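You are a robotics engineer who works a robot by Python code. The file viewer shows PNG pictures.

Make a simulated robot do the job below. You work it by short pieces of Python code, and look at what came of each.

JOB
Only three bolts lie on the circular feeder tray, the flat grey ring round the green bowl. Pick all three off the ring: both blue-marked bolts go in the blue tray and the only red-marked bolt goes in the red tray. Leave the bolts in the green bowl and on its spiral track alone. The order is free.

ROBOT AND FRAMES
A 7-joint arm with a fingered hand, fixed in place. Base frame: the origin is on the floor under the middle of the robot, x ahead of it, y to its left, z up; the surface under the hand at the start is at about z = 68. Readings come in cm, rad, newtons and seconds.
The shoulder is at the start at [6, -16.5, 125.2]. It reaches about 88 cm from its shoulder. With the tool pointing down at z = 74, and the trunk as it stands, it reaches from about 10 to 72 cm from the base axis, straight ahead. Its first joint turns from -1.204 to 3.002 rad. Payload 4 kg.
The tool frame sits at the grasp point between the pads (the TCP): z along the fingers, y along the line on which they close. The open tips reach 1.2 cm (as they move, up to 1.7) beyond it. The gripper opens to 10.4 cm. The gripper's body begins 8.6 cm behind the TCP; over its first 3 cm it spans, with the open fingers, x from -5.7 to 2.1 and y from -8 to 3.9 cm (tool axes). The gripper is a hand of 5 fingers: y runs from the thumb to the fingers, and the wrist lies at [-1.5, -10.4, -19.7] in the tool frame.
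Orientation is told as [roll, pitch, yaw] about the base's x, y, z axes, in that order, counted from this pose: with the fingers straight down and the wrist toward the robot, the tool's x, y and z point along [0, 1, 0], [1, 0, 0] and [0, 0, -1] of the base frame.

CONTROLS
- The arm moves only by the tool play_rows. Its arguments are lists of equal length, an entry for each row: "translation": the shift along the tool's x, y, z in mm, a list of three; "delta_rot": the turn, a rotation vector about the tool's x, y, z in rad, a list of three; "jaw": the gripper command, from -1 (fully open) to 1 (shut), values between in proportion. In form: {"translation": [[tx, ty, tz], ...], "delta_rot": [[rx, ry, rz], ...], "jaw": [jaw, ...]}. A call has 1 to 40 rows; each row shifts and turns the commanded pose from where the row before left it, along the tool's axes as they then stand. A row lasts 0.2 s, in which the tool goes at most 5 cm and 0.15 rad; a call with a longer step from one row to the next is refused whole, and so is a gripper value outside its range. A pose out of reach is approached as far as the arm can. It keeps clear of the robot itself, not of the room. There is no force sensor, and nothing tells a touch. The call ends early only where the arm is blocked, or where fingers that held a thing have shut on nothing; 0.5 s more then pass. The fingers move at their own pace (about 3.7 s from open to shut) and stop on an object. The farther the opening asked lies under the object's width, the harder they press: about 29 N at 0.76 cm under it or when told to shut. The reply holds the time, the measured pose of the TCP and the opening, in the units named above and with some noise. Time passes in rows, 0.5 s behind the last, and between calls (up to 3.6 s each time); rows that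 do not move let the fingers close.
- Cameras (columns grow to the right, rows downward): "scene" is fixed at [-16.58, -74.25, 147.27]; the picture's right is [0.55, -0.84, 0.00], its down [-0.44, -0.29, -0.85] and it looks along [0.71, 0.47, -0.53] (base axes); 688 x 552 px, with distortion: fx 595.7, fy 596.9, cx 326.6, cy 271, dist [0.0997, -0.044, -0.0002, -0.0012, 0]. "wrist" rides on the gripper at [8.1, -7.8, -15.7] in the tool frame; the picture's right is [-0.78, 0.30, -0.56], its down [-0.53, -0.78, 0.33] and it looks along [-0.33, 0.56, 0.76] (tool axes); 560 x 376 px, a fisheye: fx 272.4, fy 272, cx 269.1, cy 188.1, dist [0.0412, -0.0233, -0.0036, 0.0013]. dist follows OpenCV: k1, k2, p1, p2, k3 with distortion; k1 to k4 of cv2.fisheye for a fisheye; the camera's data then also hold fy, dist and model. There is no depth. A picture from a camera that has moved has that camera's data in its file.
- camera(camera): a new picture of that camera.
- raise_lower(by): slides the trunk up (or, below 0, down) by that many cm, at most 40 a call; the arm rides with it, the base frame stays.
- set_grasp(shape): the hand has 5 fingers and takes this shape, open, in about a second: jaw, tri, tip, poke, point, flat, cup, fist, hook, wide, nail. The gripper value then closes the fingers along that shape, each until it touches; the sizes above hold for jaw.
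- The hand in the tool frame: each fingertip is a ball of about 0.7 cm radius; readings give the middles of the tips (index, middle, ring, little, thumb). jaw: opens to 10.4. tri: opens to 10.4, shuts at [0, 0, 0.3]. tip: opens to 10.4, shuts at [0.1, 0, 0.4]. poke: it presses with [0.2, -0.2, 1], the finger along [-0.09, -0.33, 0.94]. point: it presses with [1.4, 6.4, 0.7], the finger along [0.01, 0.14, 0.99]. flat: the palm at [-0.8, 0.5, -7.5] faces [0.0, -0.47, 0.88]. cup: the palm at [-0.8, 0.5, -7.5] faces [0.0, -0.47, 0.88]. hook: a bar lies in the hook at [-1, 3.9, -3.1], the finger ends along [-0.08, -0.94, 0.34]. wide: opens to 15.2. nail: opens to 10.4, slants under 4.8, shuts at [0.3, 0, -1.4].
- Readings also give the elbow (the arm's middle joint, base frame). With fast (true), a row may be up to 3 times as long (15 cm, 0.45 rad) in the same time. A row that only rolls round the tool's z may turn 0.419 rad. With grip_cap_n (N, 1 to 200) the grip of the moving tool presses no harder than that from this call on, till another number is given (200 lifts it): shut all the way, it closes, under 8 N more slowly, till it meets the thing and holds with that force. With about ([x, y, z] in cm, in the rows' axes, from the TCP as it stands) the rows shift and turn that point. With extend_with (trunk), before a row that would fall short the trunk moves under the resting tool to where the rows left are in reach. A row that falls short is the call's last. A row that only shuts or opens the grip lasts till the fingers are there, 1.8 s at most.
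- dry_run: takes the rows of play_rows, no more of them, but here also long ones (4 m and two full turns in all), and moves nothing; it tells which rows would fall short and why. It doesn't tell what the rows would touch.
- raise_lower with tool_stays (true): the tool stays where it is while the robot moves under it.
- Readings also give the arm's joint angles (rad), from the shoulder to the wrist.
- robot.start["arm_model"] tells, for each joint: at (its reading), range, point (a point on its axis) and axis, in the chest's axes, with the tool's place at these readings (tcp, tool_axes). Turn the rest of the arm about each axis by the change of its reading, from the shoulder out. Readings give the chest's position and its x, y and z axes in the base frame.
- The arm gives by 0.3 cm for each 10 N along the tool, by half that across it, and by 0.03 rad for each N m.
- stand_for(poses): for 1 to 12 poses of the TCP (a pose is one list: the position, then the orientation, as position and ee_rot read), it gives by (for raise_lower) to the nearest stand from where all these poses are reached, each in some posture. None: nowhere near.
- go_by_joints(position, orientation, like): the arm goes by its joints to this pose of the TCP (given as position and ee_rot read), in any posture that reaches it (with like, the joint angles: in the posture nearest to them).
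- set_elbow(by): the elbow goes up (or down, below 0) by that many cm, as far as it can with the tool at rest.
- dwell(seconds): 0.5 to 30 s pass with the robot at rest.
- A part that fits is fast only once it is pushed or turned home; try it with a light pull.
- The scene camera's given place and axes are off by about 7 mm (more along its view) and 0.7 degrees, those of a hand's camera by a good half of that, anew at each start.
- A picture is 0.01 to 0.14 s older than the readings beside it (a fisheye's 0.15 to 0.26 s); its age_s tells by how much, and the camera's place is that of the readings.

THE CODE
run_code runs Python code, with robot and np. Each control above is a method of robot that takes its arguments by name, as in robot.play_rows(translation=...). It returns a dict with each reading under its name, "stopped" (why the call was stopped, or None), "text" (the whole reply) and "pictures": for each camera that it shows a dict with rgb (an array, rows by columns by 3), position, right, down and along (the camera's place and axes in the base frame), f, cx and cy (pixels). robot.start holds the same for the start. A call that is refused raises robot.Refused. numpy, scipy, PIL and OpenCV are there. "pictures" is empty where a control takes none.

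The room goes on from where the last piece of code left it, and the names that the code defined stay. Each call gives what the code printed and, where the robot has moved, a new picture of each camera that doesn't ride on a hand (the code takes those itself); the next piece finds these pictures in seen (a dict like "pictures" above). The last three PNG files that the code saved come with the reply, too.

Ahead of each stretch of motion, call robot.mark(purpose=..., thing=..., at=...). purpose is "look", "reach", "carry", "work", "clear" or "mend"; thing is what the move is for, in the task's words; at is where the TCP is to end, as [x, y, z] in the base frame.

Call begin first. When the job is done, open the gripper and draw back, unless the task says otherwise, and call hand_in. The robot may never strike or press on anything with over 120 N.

Request:
begin()

```text
The code runs in /workdir/runs/start0.
time_s: 0.0
position: [30.16, -42.48, 116.16]
ee_rot: [0.002, -0.003, 0.001]
opening: 10.35
shape: jaw
fingertips: [[0.66, 5.75, 0.29], [-1.08, 5.93, 0.41], [-2.77, 5.9, -0.02], [-4.33, 5.66, -1.96], [0.04, -5.93, 0.15]]
joint angles: [1.227, 2.234, -1.019, 2.248, 1.843, -1.007, 0.101]
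elbow: [-12.17, -44.39, 132.71]
trunk travel left (down, up): [-74.7, 16.3]
chest position: [0.03, -0.42, 125.31]
chest axes: [[1.0, -0.0002, 0.0001], [0.0002, 1.0, 0.0038], [-0.0001, -0.0038, 1.0]]
at 0 s; pictures: scene
```

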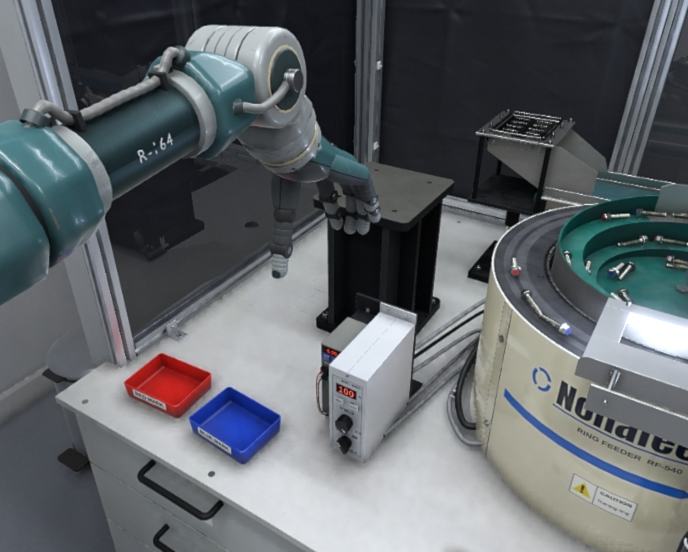

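```python
from PIL import Image
import cv2
s=robot.start
print({k:v for k,v in s.items() if k not in('pictures','text')})
p=robot.camera(camera='scene')['pictures']['scene']
w=robot.camera(camera='wrist')['pictures']['wrist']
for q in (p,w): print({k:v for k,v in q.items() if k!='rgb'})
S0=p;W0=w
Image.fromarray(p['rgb']).resize((1376,1104),Image.LANCZOS).save('s.png')
Image.fromarray(p['rgb'][190:400,470:688]).resize((218*5,210*5),Image.BICUBIC).save('sc.png')
Image.fromarray(w['rgb']).resize((1120,752),Image.LANCZOS).save('w.png')
```

```text
{'stopped': None, 'time_s': 0.0, 'position': [30.16, -42.48, 116.16], 'ee_rot': [0.002, -0.003, 0.001], 'opening': 10.35, 'shape': 'jaw', 'fingertips': [[0.66, 5.75, 0.29], [-1.08, 5.93, 0.41], [-2.77, 5.9, -0.02], [-4.33, 5.66, -1.96], [0.04, -5.93, 0.15]], 'joint angles': [1.227, 2.234, -1.019, 2.248, 1.843, -1.007, 0.101], 'elbow': [-12.17, -44.39, 132.71], 'trunk travel left (down, up)': [-74.7, 16.3], 'chest position': [0.03, -0.42, 125.31], 'chest axes': [[1.0, -0.0002, 0.0001], [0.0002, 1.0, 0.0038], [-0.0001, -0.0038, 1.0]], 'arm_model': {'at': [1.22749, 2.23472, -1.0191, 2.24868, 1.84377, -1.00636, 0.10088], 'range': [[-1.15192, 2.96706], [-0.40143, 2.56563], [-2.56563, 2.56563], [0.03491, 2.51327], [-2.86234, 2.86234], [-2.00713, 2.00713], [-3.00197, 3.00197]], 'point': [[6.02, -9.02, 0.02], [6.02, -16.02, 0.05], [0.1, -24.04, 2.2], [-12.09, -43.82, 7.75], [-1.81, -44.82, 9.21], [19.8, -42.96, 10.91], [23.11, -42.99, 6.52]], 'axis': [[0.0, -1.0, 0.0038], [-0.3368, -0.0036, -0.9416], [-0.5802, -0.7868, 0.2105], [-0.1018, 0.3265, 0.9397], [0.9933, 0.0856, 0.0779], [0.0804, -0.9945, 0.0674], [0.6017, -0.0055, -0.7987]], 'slides': [False, False, False, False, False, False, False], 'tcp': [30.24, -41.6, -8.83], 'tool_axes':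 [[0.0001, 1.0, -0.0068], [1.0, -0.0001, -0.0001], [-0.0001, -0.0068, -1.0]]}}
{'position': array([-16.58, -74.25, 147.27]), 'right': array([ 0.5494, -0.8356,  0.    ]), 'down': array([-0.4407, -0.2898, -0.8496]), 'along': array([ 0.7099,  0.4667, -0.5275]), 'f': 595.7, 'cx': 326.6, 'cy': 271.0, 'fy': 596.9, 'dist': array([ 0.0997, -0.044 , -0.0002, -0.0012,  0.    ]), 'model': 'radial', 'age_s': 0.029}
{'position': array([ 22.42, -34.27, 131.84]), 'right': array([ 0.2938, -0.7769,  0.5569]), 'down': array([-0.7774, -0.5332, -0.3335]), 'along': array([ 0.5561, -0.335 , -0.7607]), 'f': 272.4, 'cx': 269.1, 'cy': 188.1, 'fy': 272.0, 'dist': array([ 0.0412, -0.0233, -0.0036,  0.0013]), 'model': 'fisheye', 'age_s': 0.187}
at 0 s; pictures: s.png, sc.png, w.png
```

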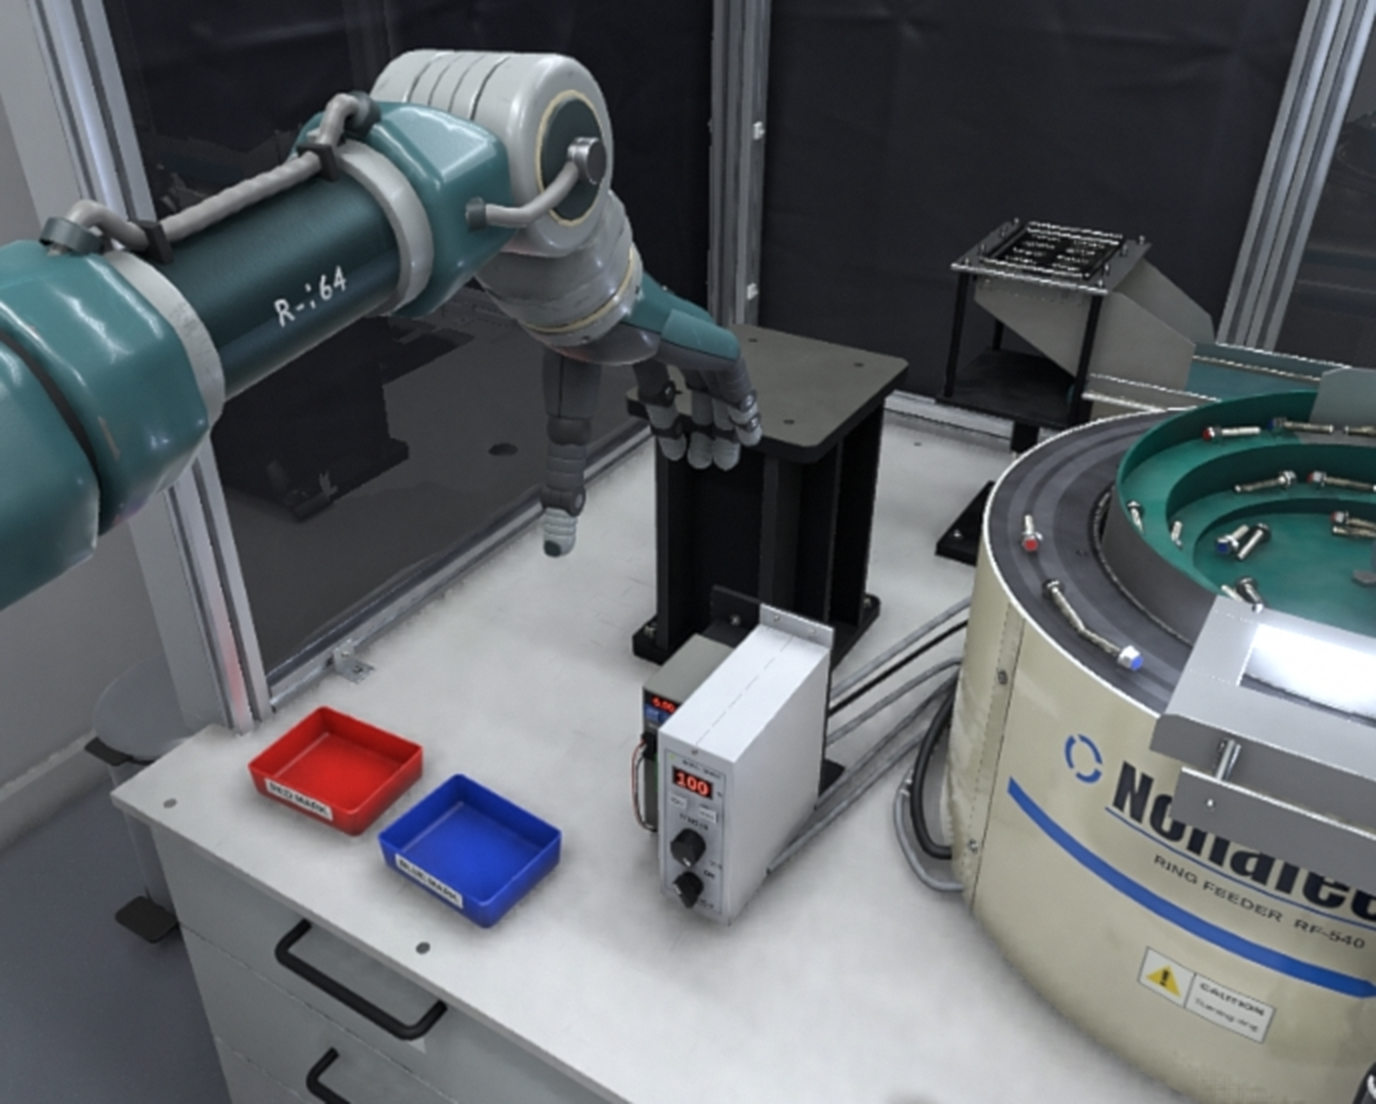

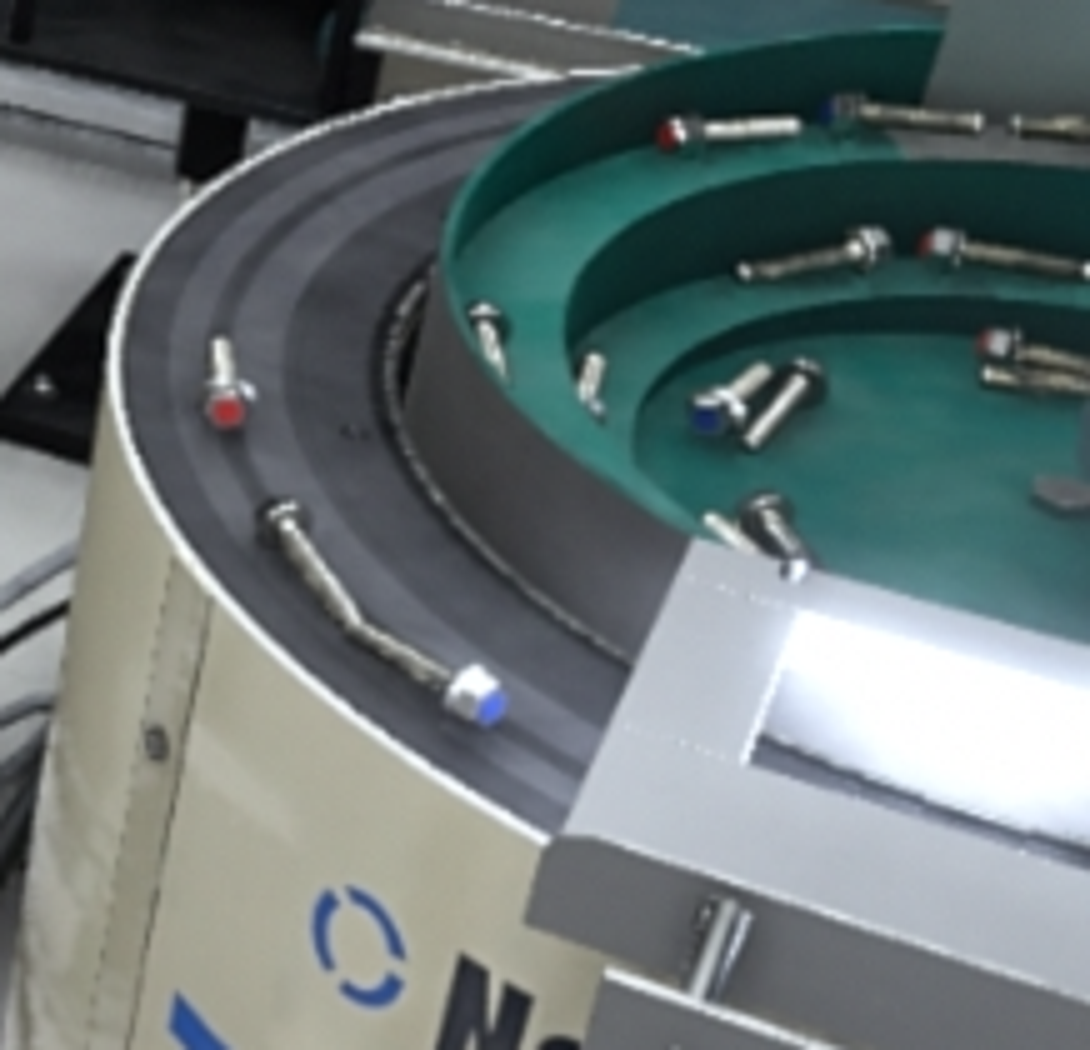

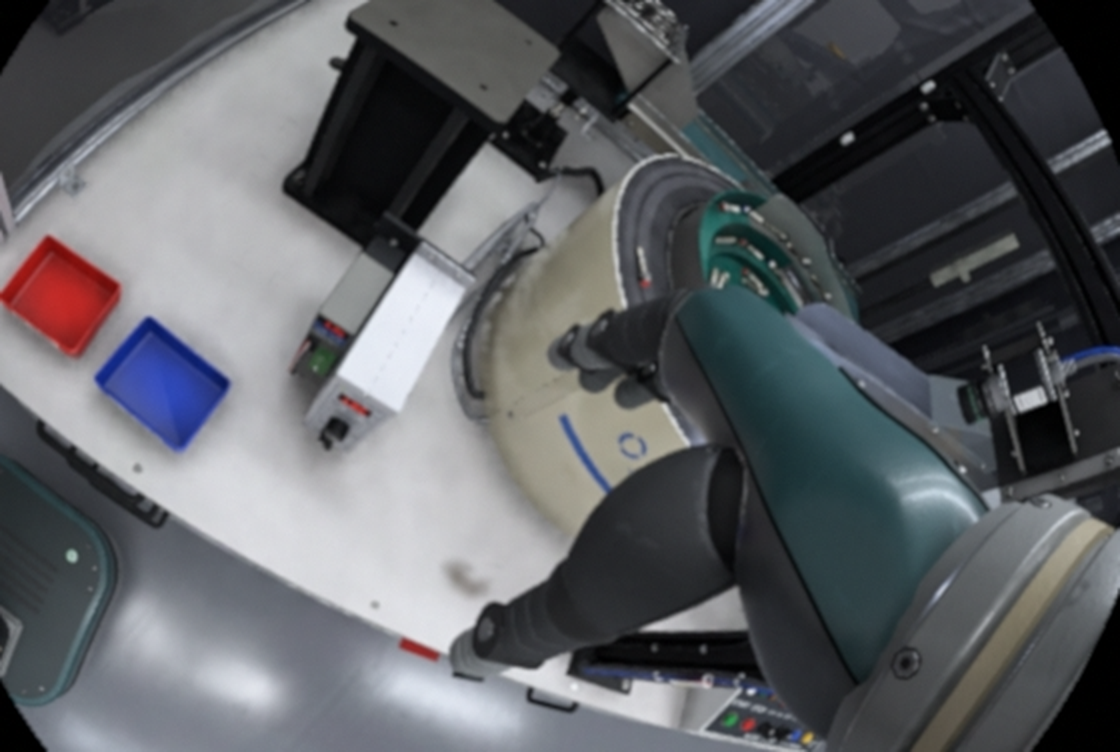

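```python
def ray(c,u,v):
    K=np.array([[c['f'],0,c['cx']],[0,c['fy'],c['cy']],[0,0,1.]])
    pt=np.array([[[u,v]]],float)
    if c['model']=='fisheye': x,y=cv2.fisheye.undistortPoints(pt,K,np.array(c['dist'],float))[0,0]
    else: x,y=cv2.undistortPoints(pt,K,np.array(c['dist'],float))[0,0]
    d=x*np.array(c['right'])+y*np.array(c['down'])+np.array(c['along'])
    return np.array(c['position'],float),d/np.linalg.norm(d)
def proj(c,P):
    P=np.atleast_2d(np.array(P,float))
    K=np.array([[c['f'],0,c['cx']],[0,c['fy'],c['cy']],[0,0,1.]])
    Q=(P-c['position'])@np.array([c['right'],c['down'],c['along']]).T
    if c['model']=='fisheye': r=cv2.fisheye.projectPoints(Q[:,None,:],np.zeros(3),np.zeros(3),K,np.array(c['dist'],float))[0]
    else: r=cv2.projectPoints(Q[:,None,:],np.zeros(3),np.zeros(3),K,np.array(c['dist'],float))[0]
    return r[:,0,:]
def onz(c,u,v,z):
    o,d=ray(c,u,v); return o+d*(z-o[2])/d[2]
def tri(obs):
    A=np.zeros((3,3));b=np.zeros(3);R=[]
    for c,u,v in obs:
        o,d=ray(c,u,v);M=np.eye(3)-np.outer(d,d);A+=M;b+=M@o;R.append((M,o))
    P=np.linalg.solve(A,b)
    return P.round(2),[round(float(np.linalg.norm(M@(P-o))),2) for M,o in R]
def crop(c,x0,y0,x1,y1,k,name,grid=True):
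    from PIL import ImageDraw
    im=Image.fromarray(c['rgb'][y0:y1,x0:x1]).resize(((x1-x0)*k,(y1-y0)*k),Image.BICUBIC)
    d=ImageDraw.Draw(im)
    if grid:
        for x in range((x0//10+1)*10,x1,10):
            X=(x-x0+.5)*k; d.line([X,0,X,8],fill='yellow'); d.text((X-8,9),str(x),fill='yellow')
        for y in range((y0//10+1)*10,y1,10):
            Y=(y-y0+.5)*k; d.line([0,Y,8,Y],fill='yellow'); d.text((10,Y-5),str(y),fill='yellow')
    im.save(name); return im
h=lambda x:x/2-.25
pairs={'redhead':((1031,544),(646,284)),'redtail':((1028,516),(640,249)),
'redtray far left':((324,707),(50,237)),'redtray far right':((423,746),(122,287)),'redtray near right':((357,815),(74,356)),'rt near left':((249,765),(0,297)),
'bt far left':((458,774),(149,318)),'bt far right':((561,832),(231,383)),'bt near right':((490,903),(179,450)),'bt near left':((380,835),(95,381)),
'screw':((422,947),(138,468)),'ped hole1':((789,421),(484,87)),'ped hole2':((858,365),(528,42)),'screw feeder':((973,846),(511,413)),'ctrl top fr':((735,767),(399,410)),'ctrl top fl':((659,731),(336,371))}
for k,(a,b) in pairs.items(): print(k,tri([(S0,h(a[0]),h(a[1])),(W0,h(b[0]),h(b[1]))]))
def avg(cam,n=8):
    ps=[robot.camera(camera=cam)['pictures'][cam] for i in range(n)]
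    q=dict(ps[-1]); q['rgb']=np.mean([p['rgb'].astype(float) for p in ps],0).round().astype(np.uint8)
    for k in('position','right','down','along'): q[k]=np.mean([p[k] for p in ps],0)
    return q
S1=avg('scene');W1=avg('wrist')
crop(S1,485,240,605,360,9,'a.png');crop(W1,290,65,400,175,9,'b.png')
```

```text
redhead (array([ 63.08, -55.87,  99.67]), [0.13, 0.13])
redtail (array([ 67.4 , -54.23,  99.43]), [0.11, 0.11])
redtray far left (array([43.93,  4.76, 69.48]), [0.33, 0.33])
redtray far right (array([44.1 , -8.43, 70.61]), [0.29, 0.29])
redtray near right (array([34.55, -8.96, 69.88]), [0.01, 0.01])
rt near left (array([34.31,  4.68, 69.22]), [0.2, 0.2])
bt far left (array([ 43.05, -13.65,  70.51]), [0.24, 0.24])
bt far right (array([ 42.09, -26.27,  70.95]), [0.19, 0.19])
bt near right (array([ 32.87, -25.55,  70.35]), [0.16, 0.16])
bt near left (array([ 33.54, -13.02,  70.53]), [0.13, 0.13])
screw (array([ 28.87, -21.82,  66.82]), [0.15, 0.15])
ped hole1 (array([ 71.57, -31.07,  99.99]), [0.29, 0.29])
ped hole2 (array([ 85.62, -31.15, 100.25]), [0.22, 0.22])
screw feeder (array([ 56.63, -57.43,  74.71]), [0.22, 0.22])
ctrl top fr (array([ 43.67, -42.33,  85.42]), [0.33, 0.33])
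ctrl top fl (array([ 43.59, -35.45,  85.64]), [0.24, 0.24])
at 0 s; pictures: a.png, b.png
```

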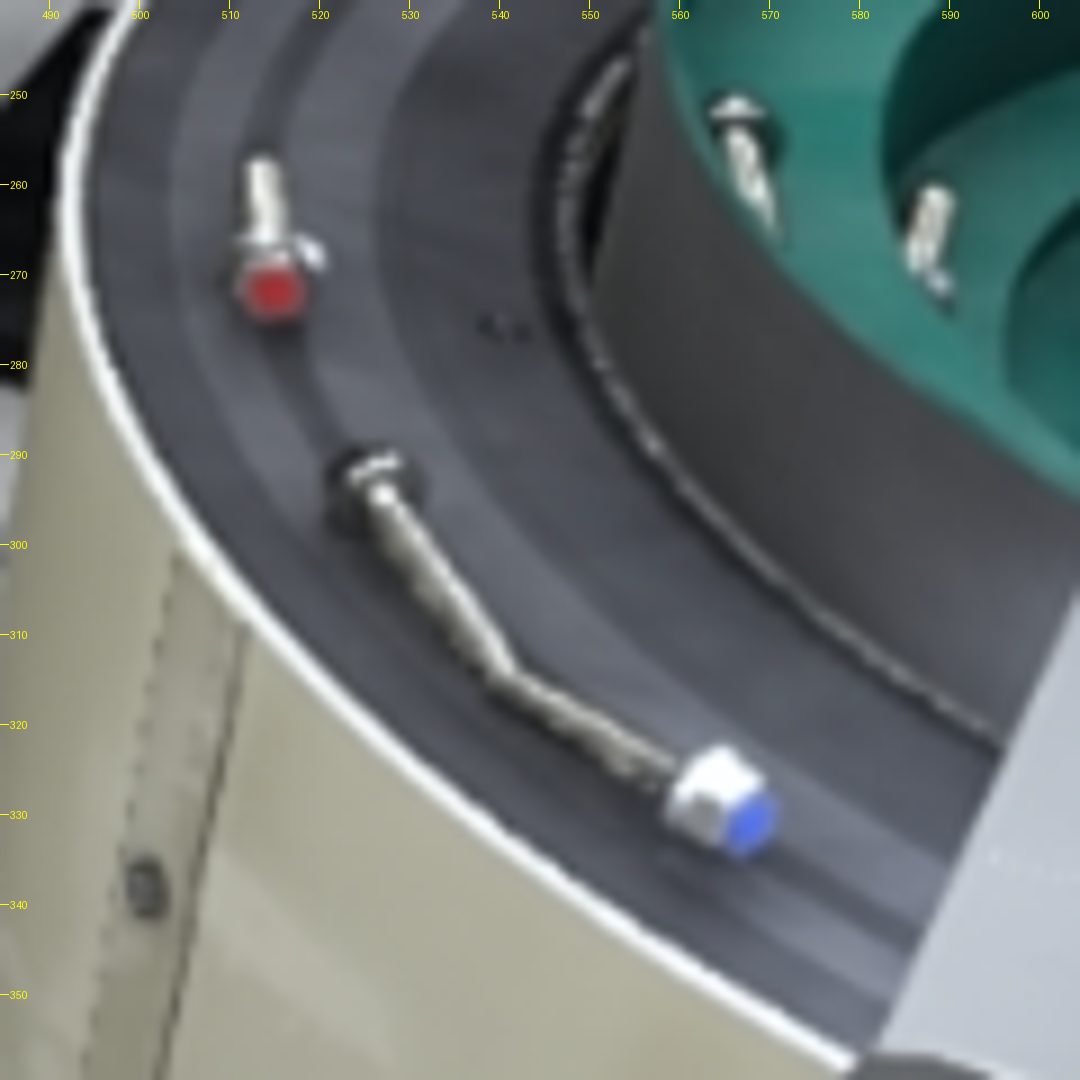

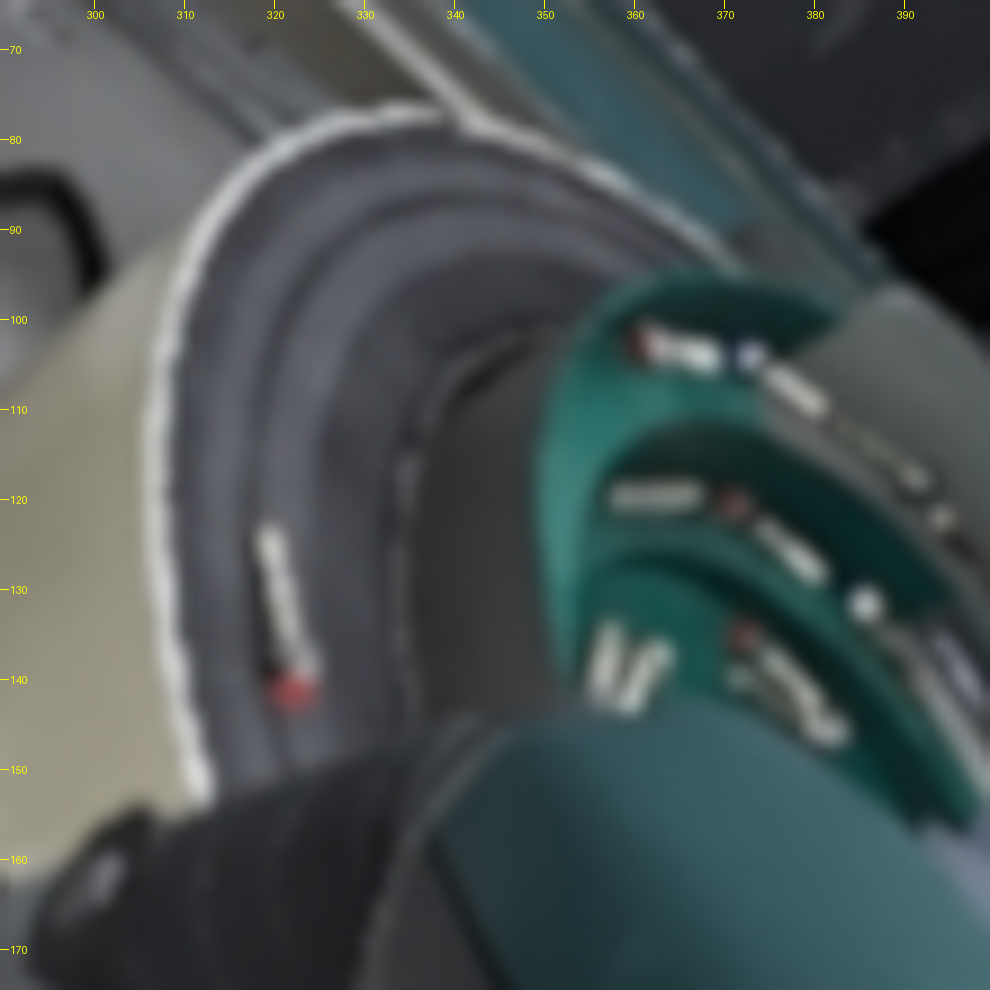

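```python
from scipy.optimize import least_squares
from scipy.spatial.transform import Rotation as Rot
A=lambda X,Y:(485+X/9-.5,240+Y/9-.5)
B=lambda X,Y:(290+X/9-.5,65+Y/9-.5)
C=lambda X,Y:(470+X/5-.5,190+Y/5-.5)
rimS=[A(*p) for p in[(120,5),(82,100),(70,200),(85,320),(125,430),(200,555),(300,670),(400,762),(500,842),(650,945),(840,1060)]]+[C(*p) for p in[(150,245),(200,195),(300,138),(400,102),(500,79)]]
rimW=[B(*p) for p in[(203,790),(175,680),(160,560),(155,440),(165,330),(195,235),(260,160),(330,123),(400,112),(560,165),(650,215),(720,260)]]
def circ(P):
    P=np.array(P)[:,:2]; r=least_squares(lambda q:np.hypot(*(P-q[:2]).T)-q[2],[75,-75,25]); return r.x.round(2),np.std(r.fun).round(3)
for z in(98,99,100,101):
    print(z,circ([onz(S1,*p,z) for p in rimS]),circ([onz(W1,*p,z) for p in rimW]))
inS=[A(*p) for p in[(625,65),(575,150),(568,230),(600,360),(660,450),(750,560),(860,650),(990,730)]]
print('inner',circ([onz(S1,*p,99.5) for p in inS]))
bS={'rh':A(273,292),'rt':A(262,163),'b1h':A(370,480),'b1t':A(508,672),'b2t':A(515,680),'b2h':A(750,822)}
for k,p in bS.items(): print(k,onz(S1,*p,100).round(2))
for z in(102,104,106):
  print(z,[onz(S1,*C(*p),z).round(1) for p in[(695,540),(560,835),(1090,628)]], circ([onz(S1,*C(*p),z) for p in[(690,535),(600,480),(500,385),(455,300),(448,240),(500,160),(600,85),(750,45),(930,25)]]))
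crop(S1,540,180,688,480,4,'a.png');crop(W1,380,0,560,376,3,'b.png')
```

```text
98 (array([ 76.13, -77.32,  27.83]), np.float64(0.089)) (array([ 75.76, -76.89,  26.48]), np.float64(0.148))
99 (array([ 74.25, -77.26,  27.26]), np.float64(0.087)) (array([ 74.18, -75.63,  25.69]), np.float64(0.144))
100 (array([ 72.36, -77.19,  26.7 ]), np.float64(0.085)) (array([ 72.61, -74.37,  24.91]), np.float64(0.139))
101 (array([ 70.48, -77.13,  26.13]), np.float64(0.083)) (array([ 71.03, -73.11,  24.13]), np.float64(0.135))
inner (array([ 72.93, -76.66,  18.23]), np.float64(0.061))
rh [ 62.2  -55.98 100.  ]
rt [ 66.21 -54.46 100.  ]
b1h [ 57.57 -59.04 100.  ]
b1t [ 53.64 -62.31 100.  ]
b2t [ 53.5  -62.45 100.  ]
b2h [ 51.89 -66.18 100.  ]
102 [array([ 59.3, -69. , 102. ]), array([ 44.9, -69.1, 102. ]), array([ 60.5, -77.9, 102. ])] (array([ 78.15, -81.66,  23.04]), np.float64(0.243))
104 [array([ 55.9, -69.2, 104. ]), array([ 42.2, -69.3, 104. ]), array([ 57.1, -77.7, 104. ])] (array([ 73.97, -81.33,  22.02]), np.float64(0.232))
106 [array([ 52.6, -69.5, 106. ]), array([ 39.5, -69.5, 106. ]), array([ 53.7, -77.5, 106. ])] (array([ 69.78, -81.01,  21.  ]), np.float64(0.221))
at 0 s; pictures: a.png, b.png
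```

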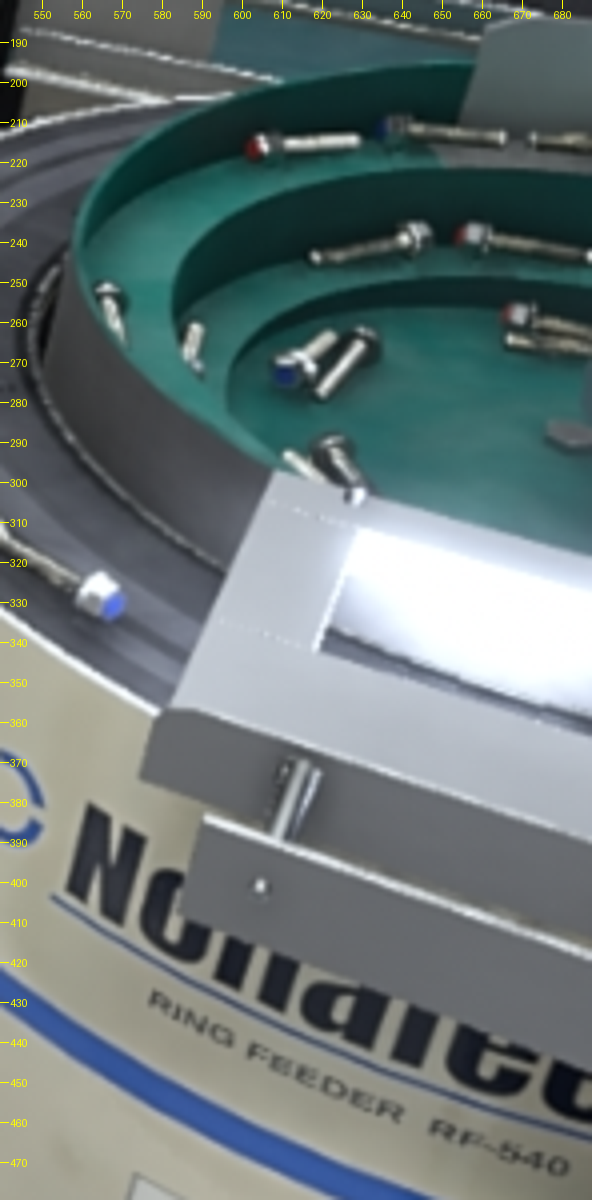

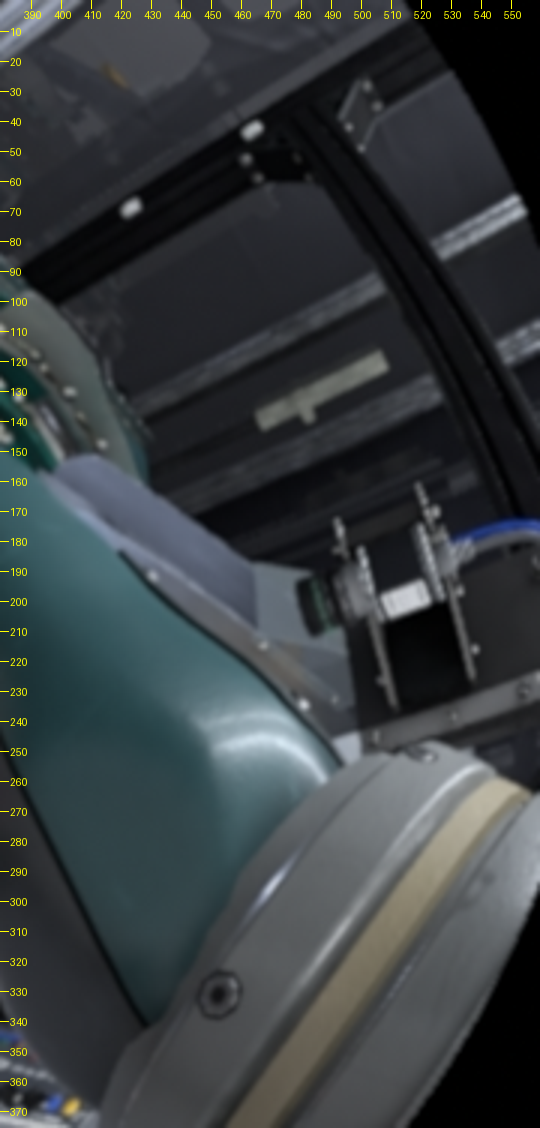

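```python
robot.mark(purpose='reach',thing='red-marked bolt',at=[64,-55.3,100])
r=robot.set_grasp(shape='nail');print(r['text'])
S2=avg('scene',3);W2=avg('wrist',3)
crop(S2,220,90,420,300,5,'a.png');crop(W2,0,0,560,376,2,'b.png',False)
for P,y in(([64,-55.3,99.5],-1.2),([55.8,-60.5,99.5],-.87),([52.6,-64.5,99.5],-.4),([38,-19.6,72],0),([39,-2,72],0)):
    print(robot.stand_for(poses=[P+[0,0,y]])['text'])
```

```text
time_s: 0.9
position: [30.16, -42.46, 116.13]
ee_rot: [0.004, -0.003, 0.001]
opening: 10.34
shape: nail
fingertips: [[0.04, 5.9, 0.37], [-0.98, -0.41, -4.2], [-2.48, -0.69, -4.95], [-3.56, -0.86, -5.63], [0.04, -5.93, 0.15]]
joint angles: [1.229, 2.236, -1.021, 2.25, 1.843, -1.005, 0.101]
elbow: [-12.17, -44.39, 132.71]
trunk travel left (down, up): [-74.7, 16.3]
chest position: [0.03, -0.42, 125.31]
chest axes: [[1.0, 0.0, 0.0002], [0.0, 1.0, 0.0038], [-0.0002, -0.0038, 1.0]]
by: 0.0
by: 0.0
by: 0.0
by: 0.0
by: 0.0
at 1 s; pictures: scene, a.png, b.png
```

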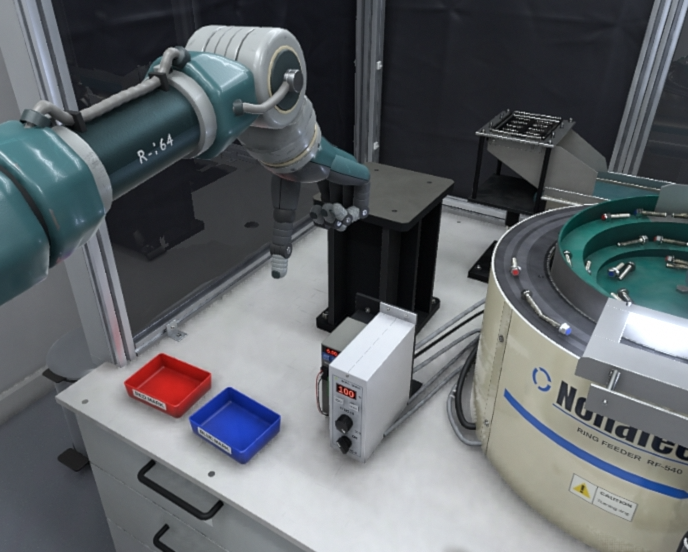

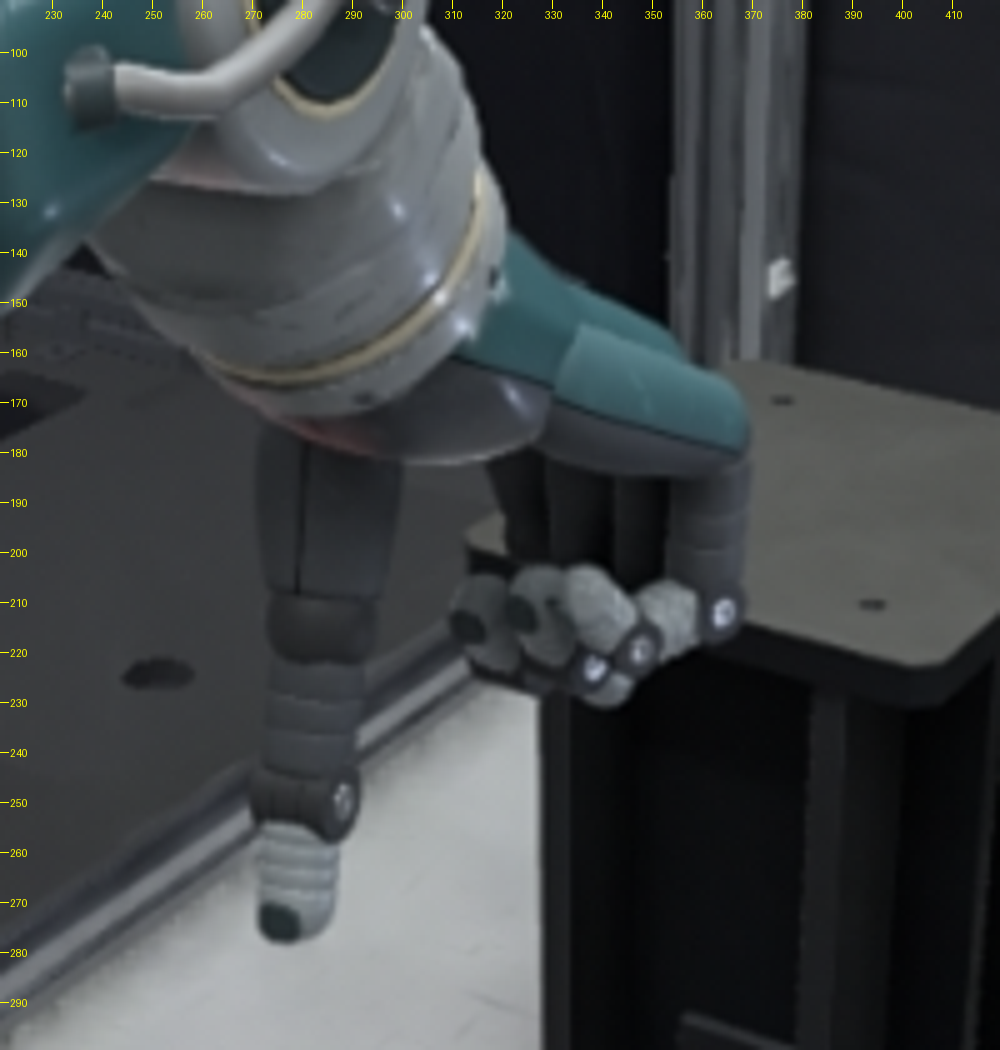

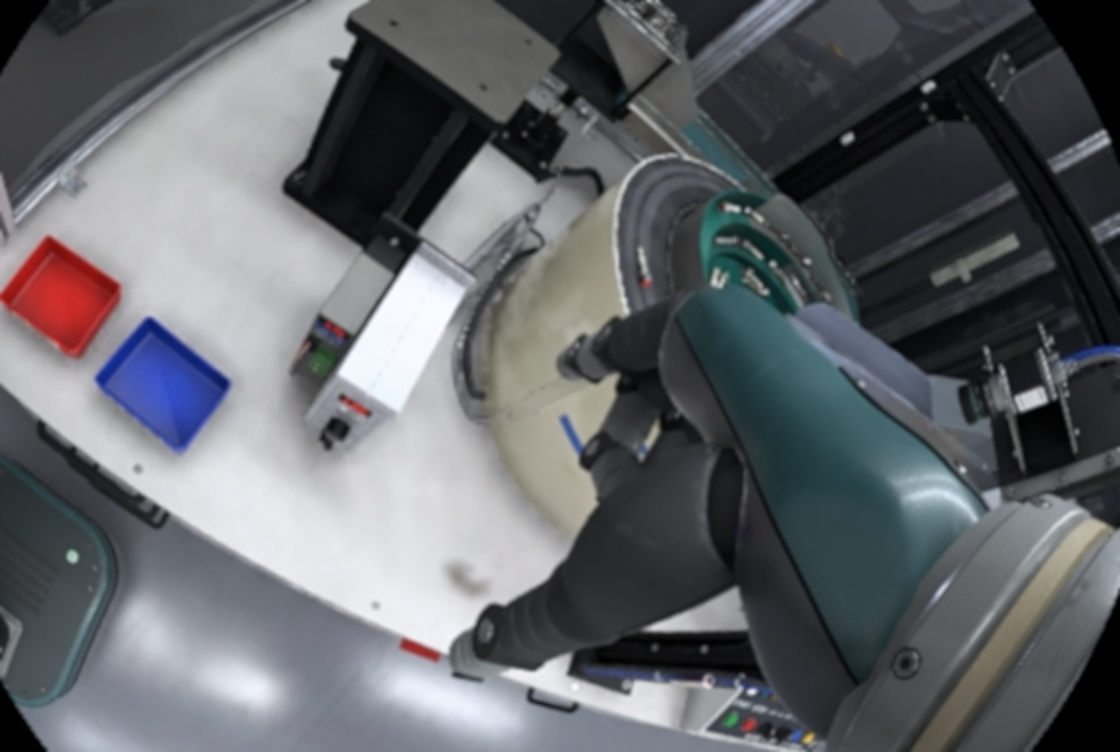

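```python
from scipy.interpolate import CubicSpline,PchipInterpolator
R0=np.array([[0,1,0],[1,0,0],[0,0,-1.]]).T
def RM(e): return Rot.from_euler('xyz',e).as_matrix()@R0
cmd={'p':np.array([30.16,-42.47,116.15]),'e':np.array([0.003,-0.003,0.001]),'j':-1.}
J=lambda w:1-2*w/10.4
def plan(wps,step=3.5,rstep=0.12,jaw=None,ease=True,n=None,start=None):
    c=start or cmd
    P=np.array([np.r_[c['p'],c['e']]]+[np.array(w,float) for w in wps])
    d=np.maximum(np.linalg.norm(np.diff(P[:,:3],axis=0),axis=1)/step,np.linalg.norm(np.diff(P[:,3:],axis=0),axis=1)/rstep)+1e-6
    t=np.r_[0,np.cumsum(d)];f=PchipInterpolator(t,P)
    tt=np.linspace(0,t[-1],600);Q=f(tt)
    dd=np.maximum(np.linalg.norm(np.diff(Q[:,:3],axis=0),axis=1)/step,np.linalg.norm(np.diff(Q[:,3:],axis=0),axis=1)/rstep)+1e-9
    s=np.r_[0,np.cumsum(dd)]
    N=n or max(1,int(np.ceil(s[-1]-1e-3))+(2 if ease else 0))
    w=np.ones(N)
    if ease and N>=4: w[0]=w[-1]=.33;w[1]=w[-2]=.7
    u=np.r_[0,np.cumsum(w)]/w.sum()*s[-1]
    Q=f(np.interp(u,s,tt))
    T=[];D=[]
    for a,b in zip(Q[:-1],Q[1:]):
        Ra=RM(a[3:]);T.append((Ra.T@(b[:3]-a[:3])*10).tolist());D.append(Rot.from_matrix(Ra.T@RM(b[3:])).as_rotvec().tolist())
    j=c['j'] if jaw is None else jaw
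    return dict(translation=T,delta_rot=D,jaw=[float(j)]*N),{'p':Q[-1,:3],'e':Q[-1,3:],'j':j}
def show(r): print({k:r.get(k) for k in('stopped','time_s','position','ee_rot','opening','joint angles','elbow')},'tips',r['fingertips'][0],r['fingertips'][4],'chest',r['chest position'])
def go(wps,extra={},**k):
    global last
    rows,c=plan(wps,**k); last=robot.play_rows(**rows,**extra); cmd.update(c); show(last); print('cmd',cmd['p'].round(2),cmd['e'].round(3)); 
    if last['stopped'] or 'short' in last['text']: print(last['text'])
    return last
rows,c=plan([[50,-50,112,0,0,-.7],[64,-55.3,106,0,0,-1.2],[64,-55.3,100,0,0,-1.2]])
print(len(rows['jaw']),robot.dry_run(**rows)['text'])
```

```text
15 every row is in reach
fingertips at the last pose, as now bent (base frame): [[66.1, -60.7, 99.6], [63.0, -55.2, 104.2], [61.4, -55.4, 104.9], [60.3, -55.6, 105.5], [61.9, -49.8, 99.7]]
at 1 s; pictures: scene
```

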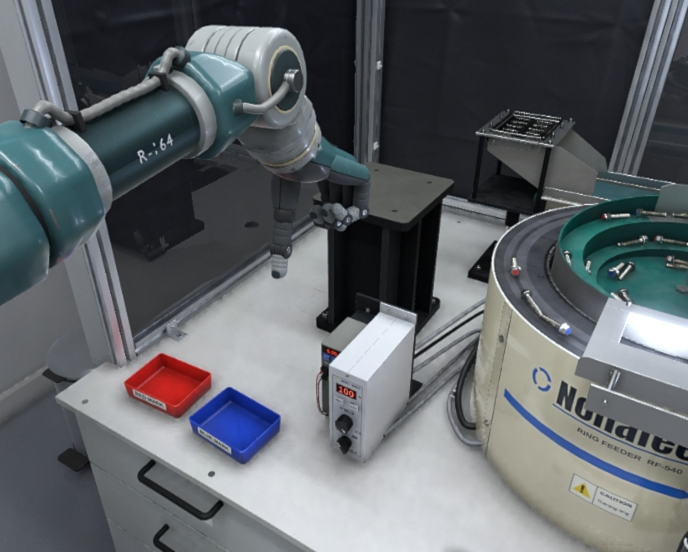

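```python
robot.mark(purpose='reach',thing='red-marked bolt',at=[64,-55.3,100])
r=go([[49,-52.5,111,0,0,-.85]],jaw=J(2.4))
S3=avg('scene',6);W3=avg('wrist',6)
print(robot.camera(camera='wrist')['text'])
crop(W3,0,0,560,376,2,'b.png',False);crop(W3,150,100,330,280,6,'a.png')
```

```text
{'stopped': None, 'time_s': 4.2, 'position': [49.14, -52.45, 110.91], 'ee_rot': [-0.006, 0.002, -0.848], 'opening': 2.45, 'joint angles': [0.895, 1.485, -0.677, 1.744, 0.988, -1.477, 1.038], 'elbow': [10.15, -50.18, 124.04]} tips [0.25, 1.95, -1.41] [0.25, -1.99, -1.47] chest [0.21, -0.48, 125.31]
cmd [ 49.  -52.5 111. ] [ 0.    0.   -0.85]
taken
at 4 s; pictures: scene, b.png, a.png
```

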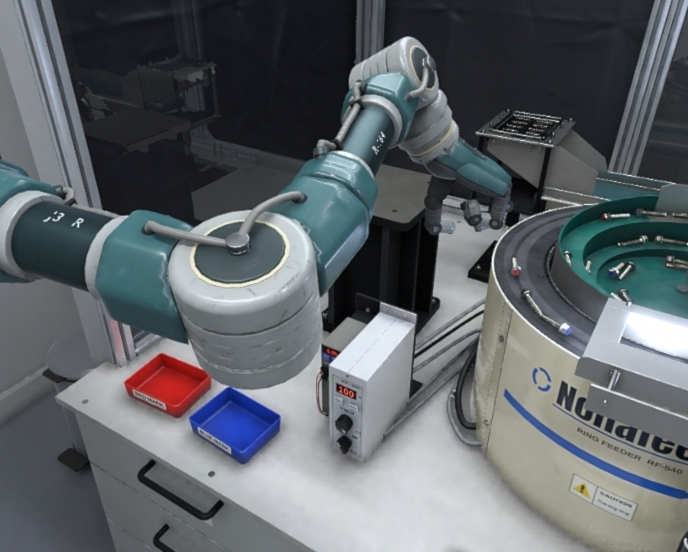

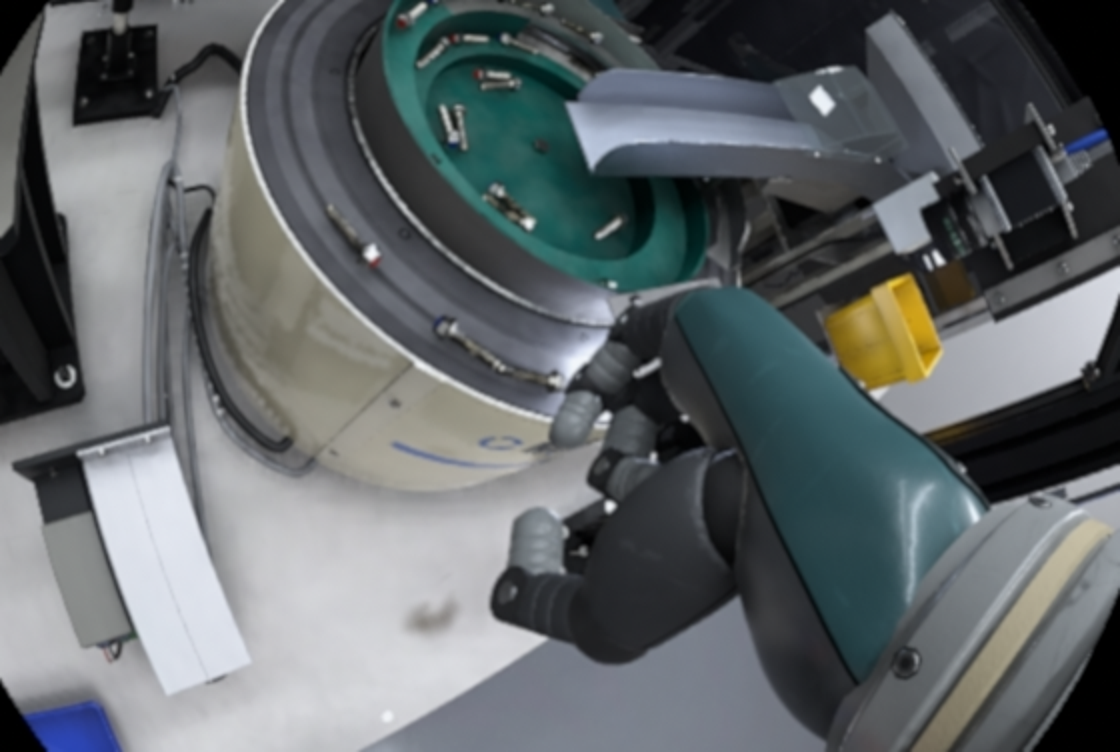

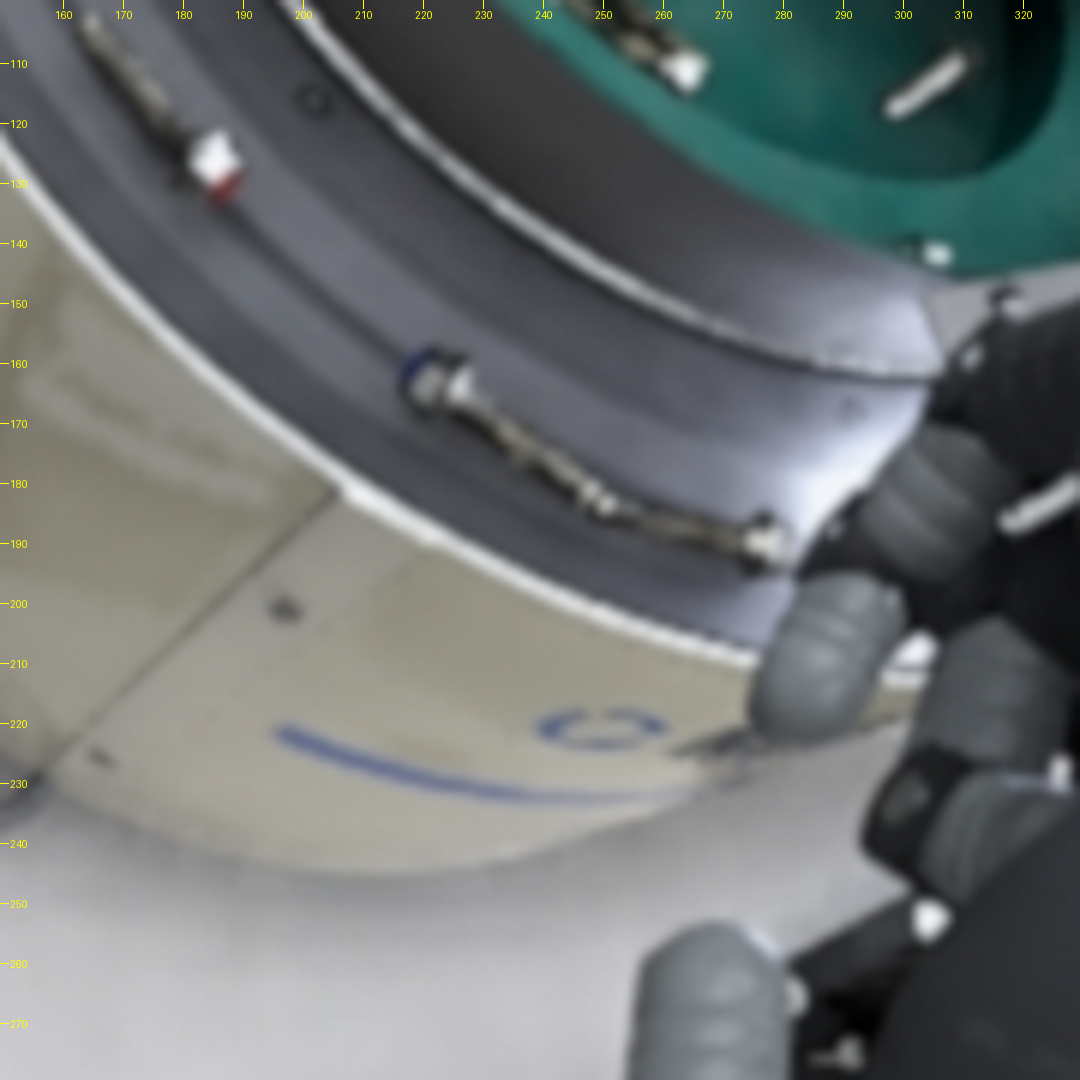

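```python
D=lambda X,Y:(150+X/6-.5,100+Y/6-.5)
r3=r
print('rh',tri([(S1,*A(273,292)),(W1,*B(293,692)),(W3,*D(226,187))]),tri([(S1,*A(273,292)),(W3,*D(226,187))]),tri([(W1,*B(293,692)),(W3,*D(226,187))]))
print('rt',tri([(S1,*A(262,170)),(W1,*B(268,530)),(W3,*D(88,20))]))
print('joint',tri([(S1,*A(510,680)),(W3,*D(610,510))]))
print('b1 washer',tri([(S1,*A(377,490)),(W3,*D(448,390))]))
print('ringscrew',tri([(S1,*A(503,327)),(W3,*D(313,100))]))
print('side screw',tri([(S1,*A(146,890)),(W3,*D(284,609))]))
print('lens',tri([(W1,h(965),h(403)),(W3,h(935),h(235))]))
print('brk',tri([(W1,h(987),h(347)),(W3,h(953),h(150))]),tri([(W1,h(1040),h(323)),(W3,h(1030),h(105))]),tri([(W1,h(1025),h(471)),(W3,h(1011),h(268))]),tri([(W1,h(1075),h(453)),(W3,h(1076),h(237))]))
def tips(r):
    return np.array(r['position'])+np.array(r['fingertips'])@RM(r['ee_rot']).T
def over(c,box,k,name,pts,rad=None):
    from PIL import ImageDraw
    im=crop(c,*box,k,name);d=ImageDraw.Draw(im)
    for P in np.atleast_2d(pts):
        u,v=proj(c,P)[0];X=(u-box[0]+.5)*k;Y=(v-box[1]+.5)*k
        d.ellipse([X-2,Y-2,X+2,Y+2],fill='red')
        if rad:
            q=rad*c['f']/np.linalg.norm(P-c['position'])*k; d.ellipse([X-q,Y-q,X+q,Y+q],outline='lime')
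    im.save(name)
over(S3,(410,170,520,250),9,'a.png',tips(r3),.7);over(W3,(220,170,340,320),7,'b.png',tips(r3),.7)
r2=dict(position=[30.16,-42.47,116.15],ee_rot=[.003,-.003,.001],fingertips=[[0.04, 5.9, 0.37], [-0.98, -0.41, -4.2], [-2.48, -0.69, -4.95], [-3.56, -0.86, -5.63], [0.04, -5.93, 0.15]])
over(S2,(260,190,380,290),8,'c.png',tips(r2),.7)
```

```text
rh (array([ 63.86, -55.76,  99.15]), [0.19, 0.33, 0.24]) (array([ 64.07, -55.61,  98.96]), [0.08, 0.08]) (array([ 64.21, -56.05,  98.82]), [0.25, 0.25])
rt (array([ 68.41, -54.11,  98.82]), [0.23, 0.35, 0.25])
joint (array([ 55.54, -62.03,  98.58]), [0.02, 0.02])
b1 washer (array([ 58.8 , -58.93,  99.08]), [0.0, 0.0])
ringscrew (array([ 66.39, -58.86,  98.14]), [0.06, 0.06])
side screw (array([ 56.67, -57.13,  91.67]), [0.03, 0.03])
lens (array([ 51.86, -75.83, 122.87]), [0.09, 0.09])
brk (array([ 55.39, -74.26, 126.34]), [0.05, 0.05]) (array([ 55.39, -74.13, 131.78]), [0.01, 0.01]) (array([ 47.87, -83.45, 126.24]), [0.07, 0.07]) (array([ 47.79, -83.1 , 131.6 ]), [0.1, 0.1])
at 4 s; pictures: a.png, b.png, c.png
```

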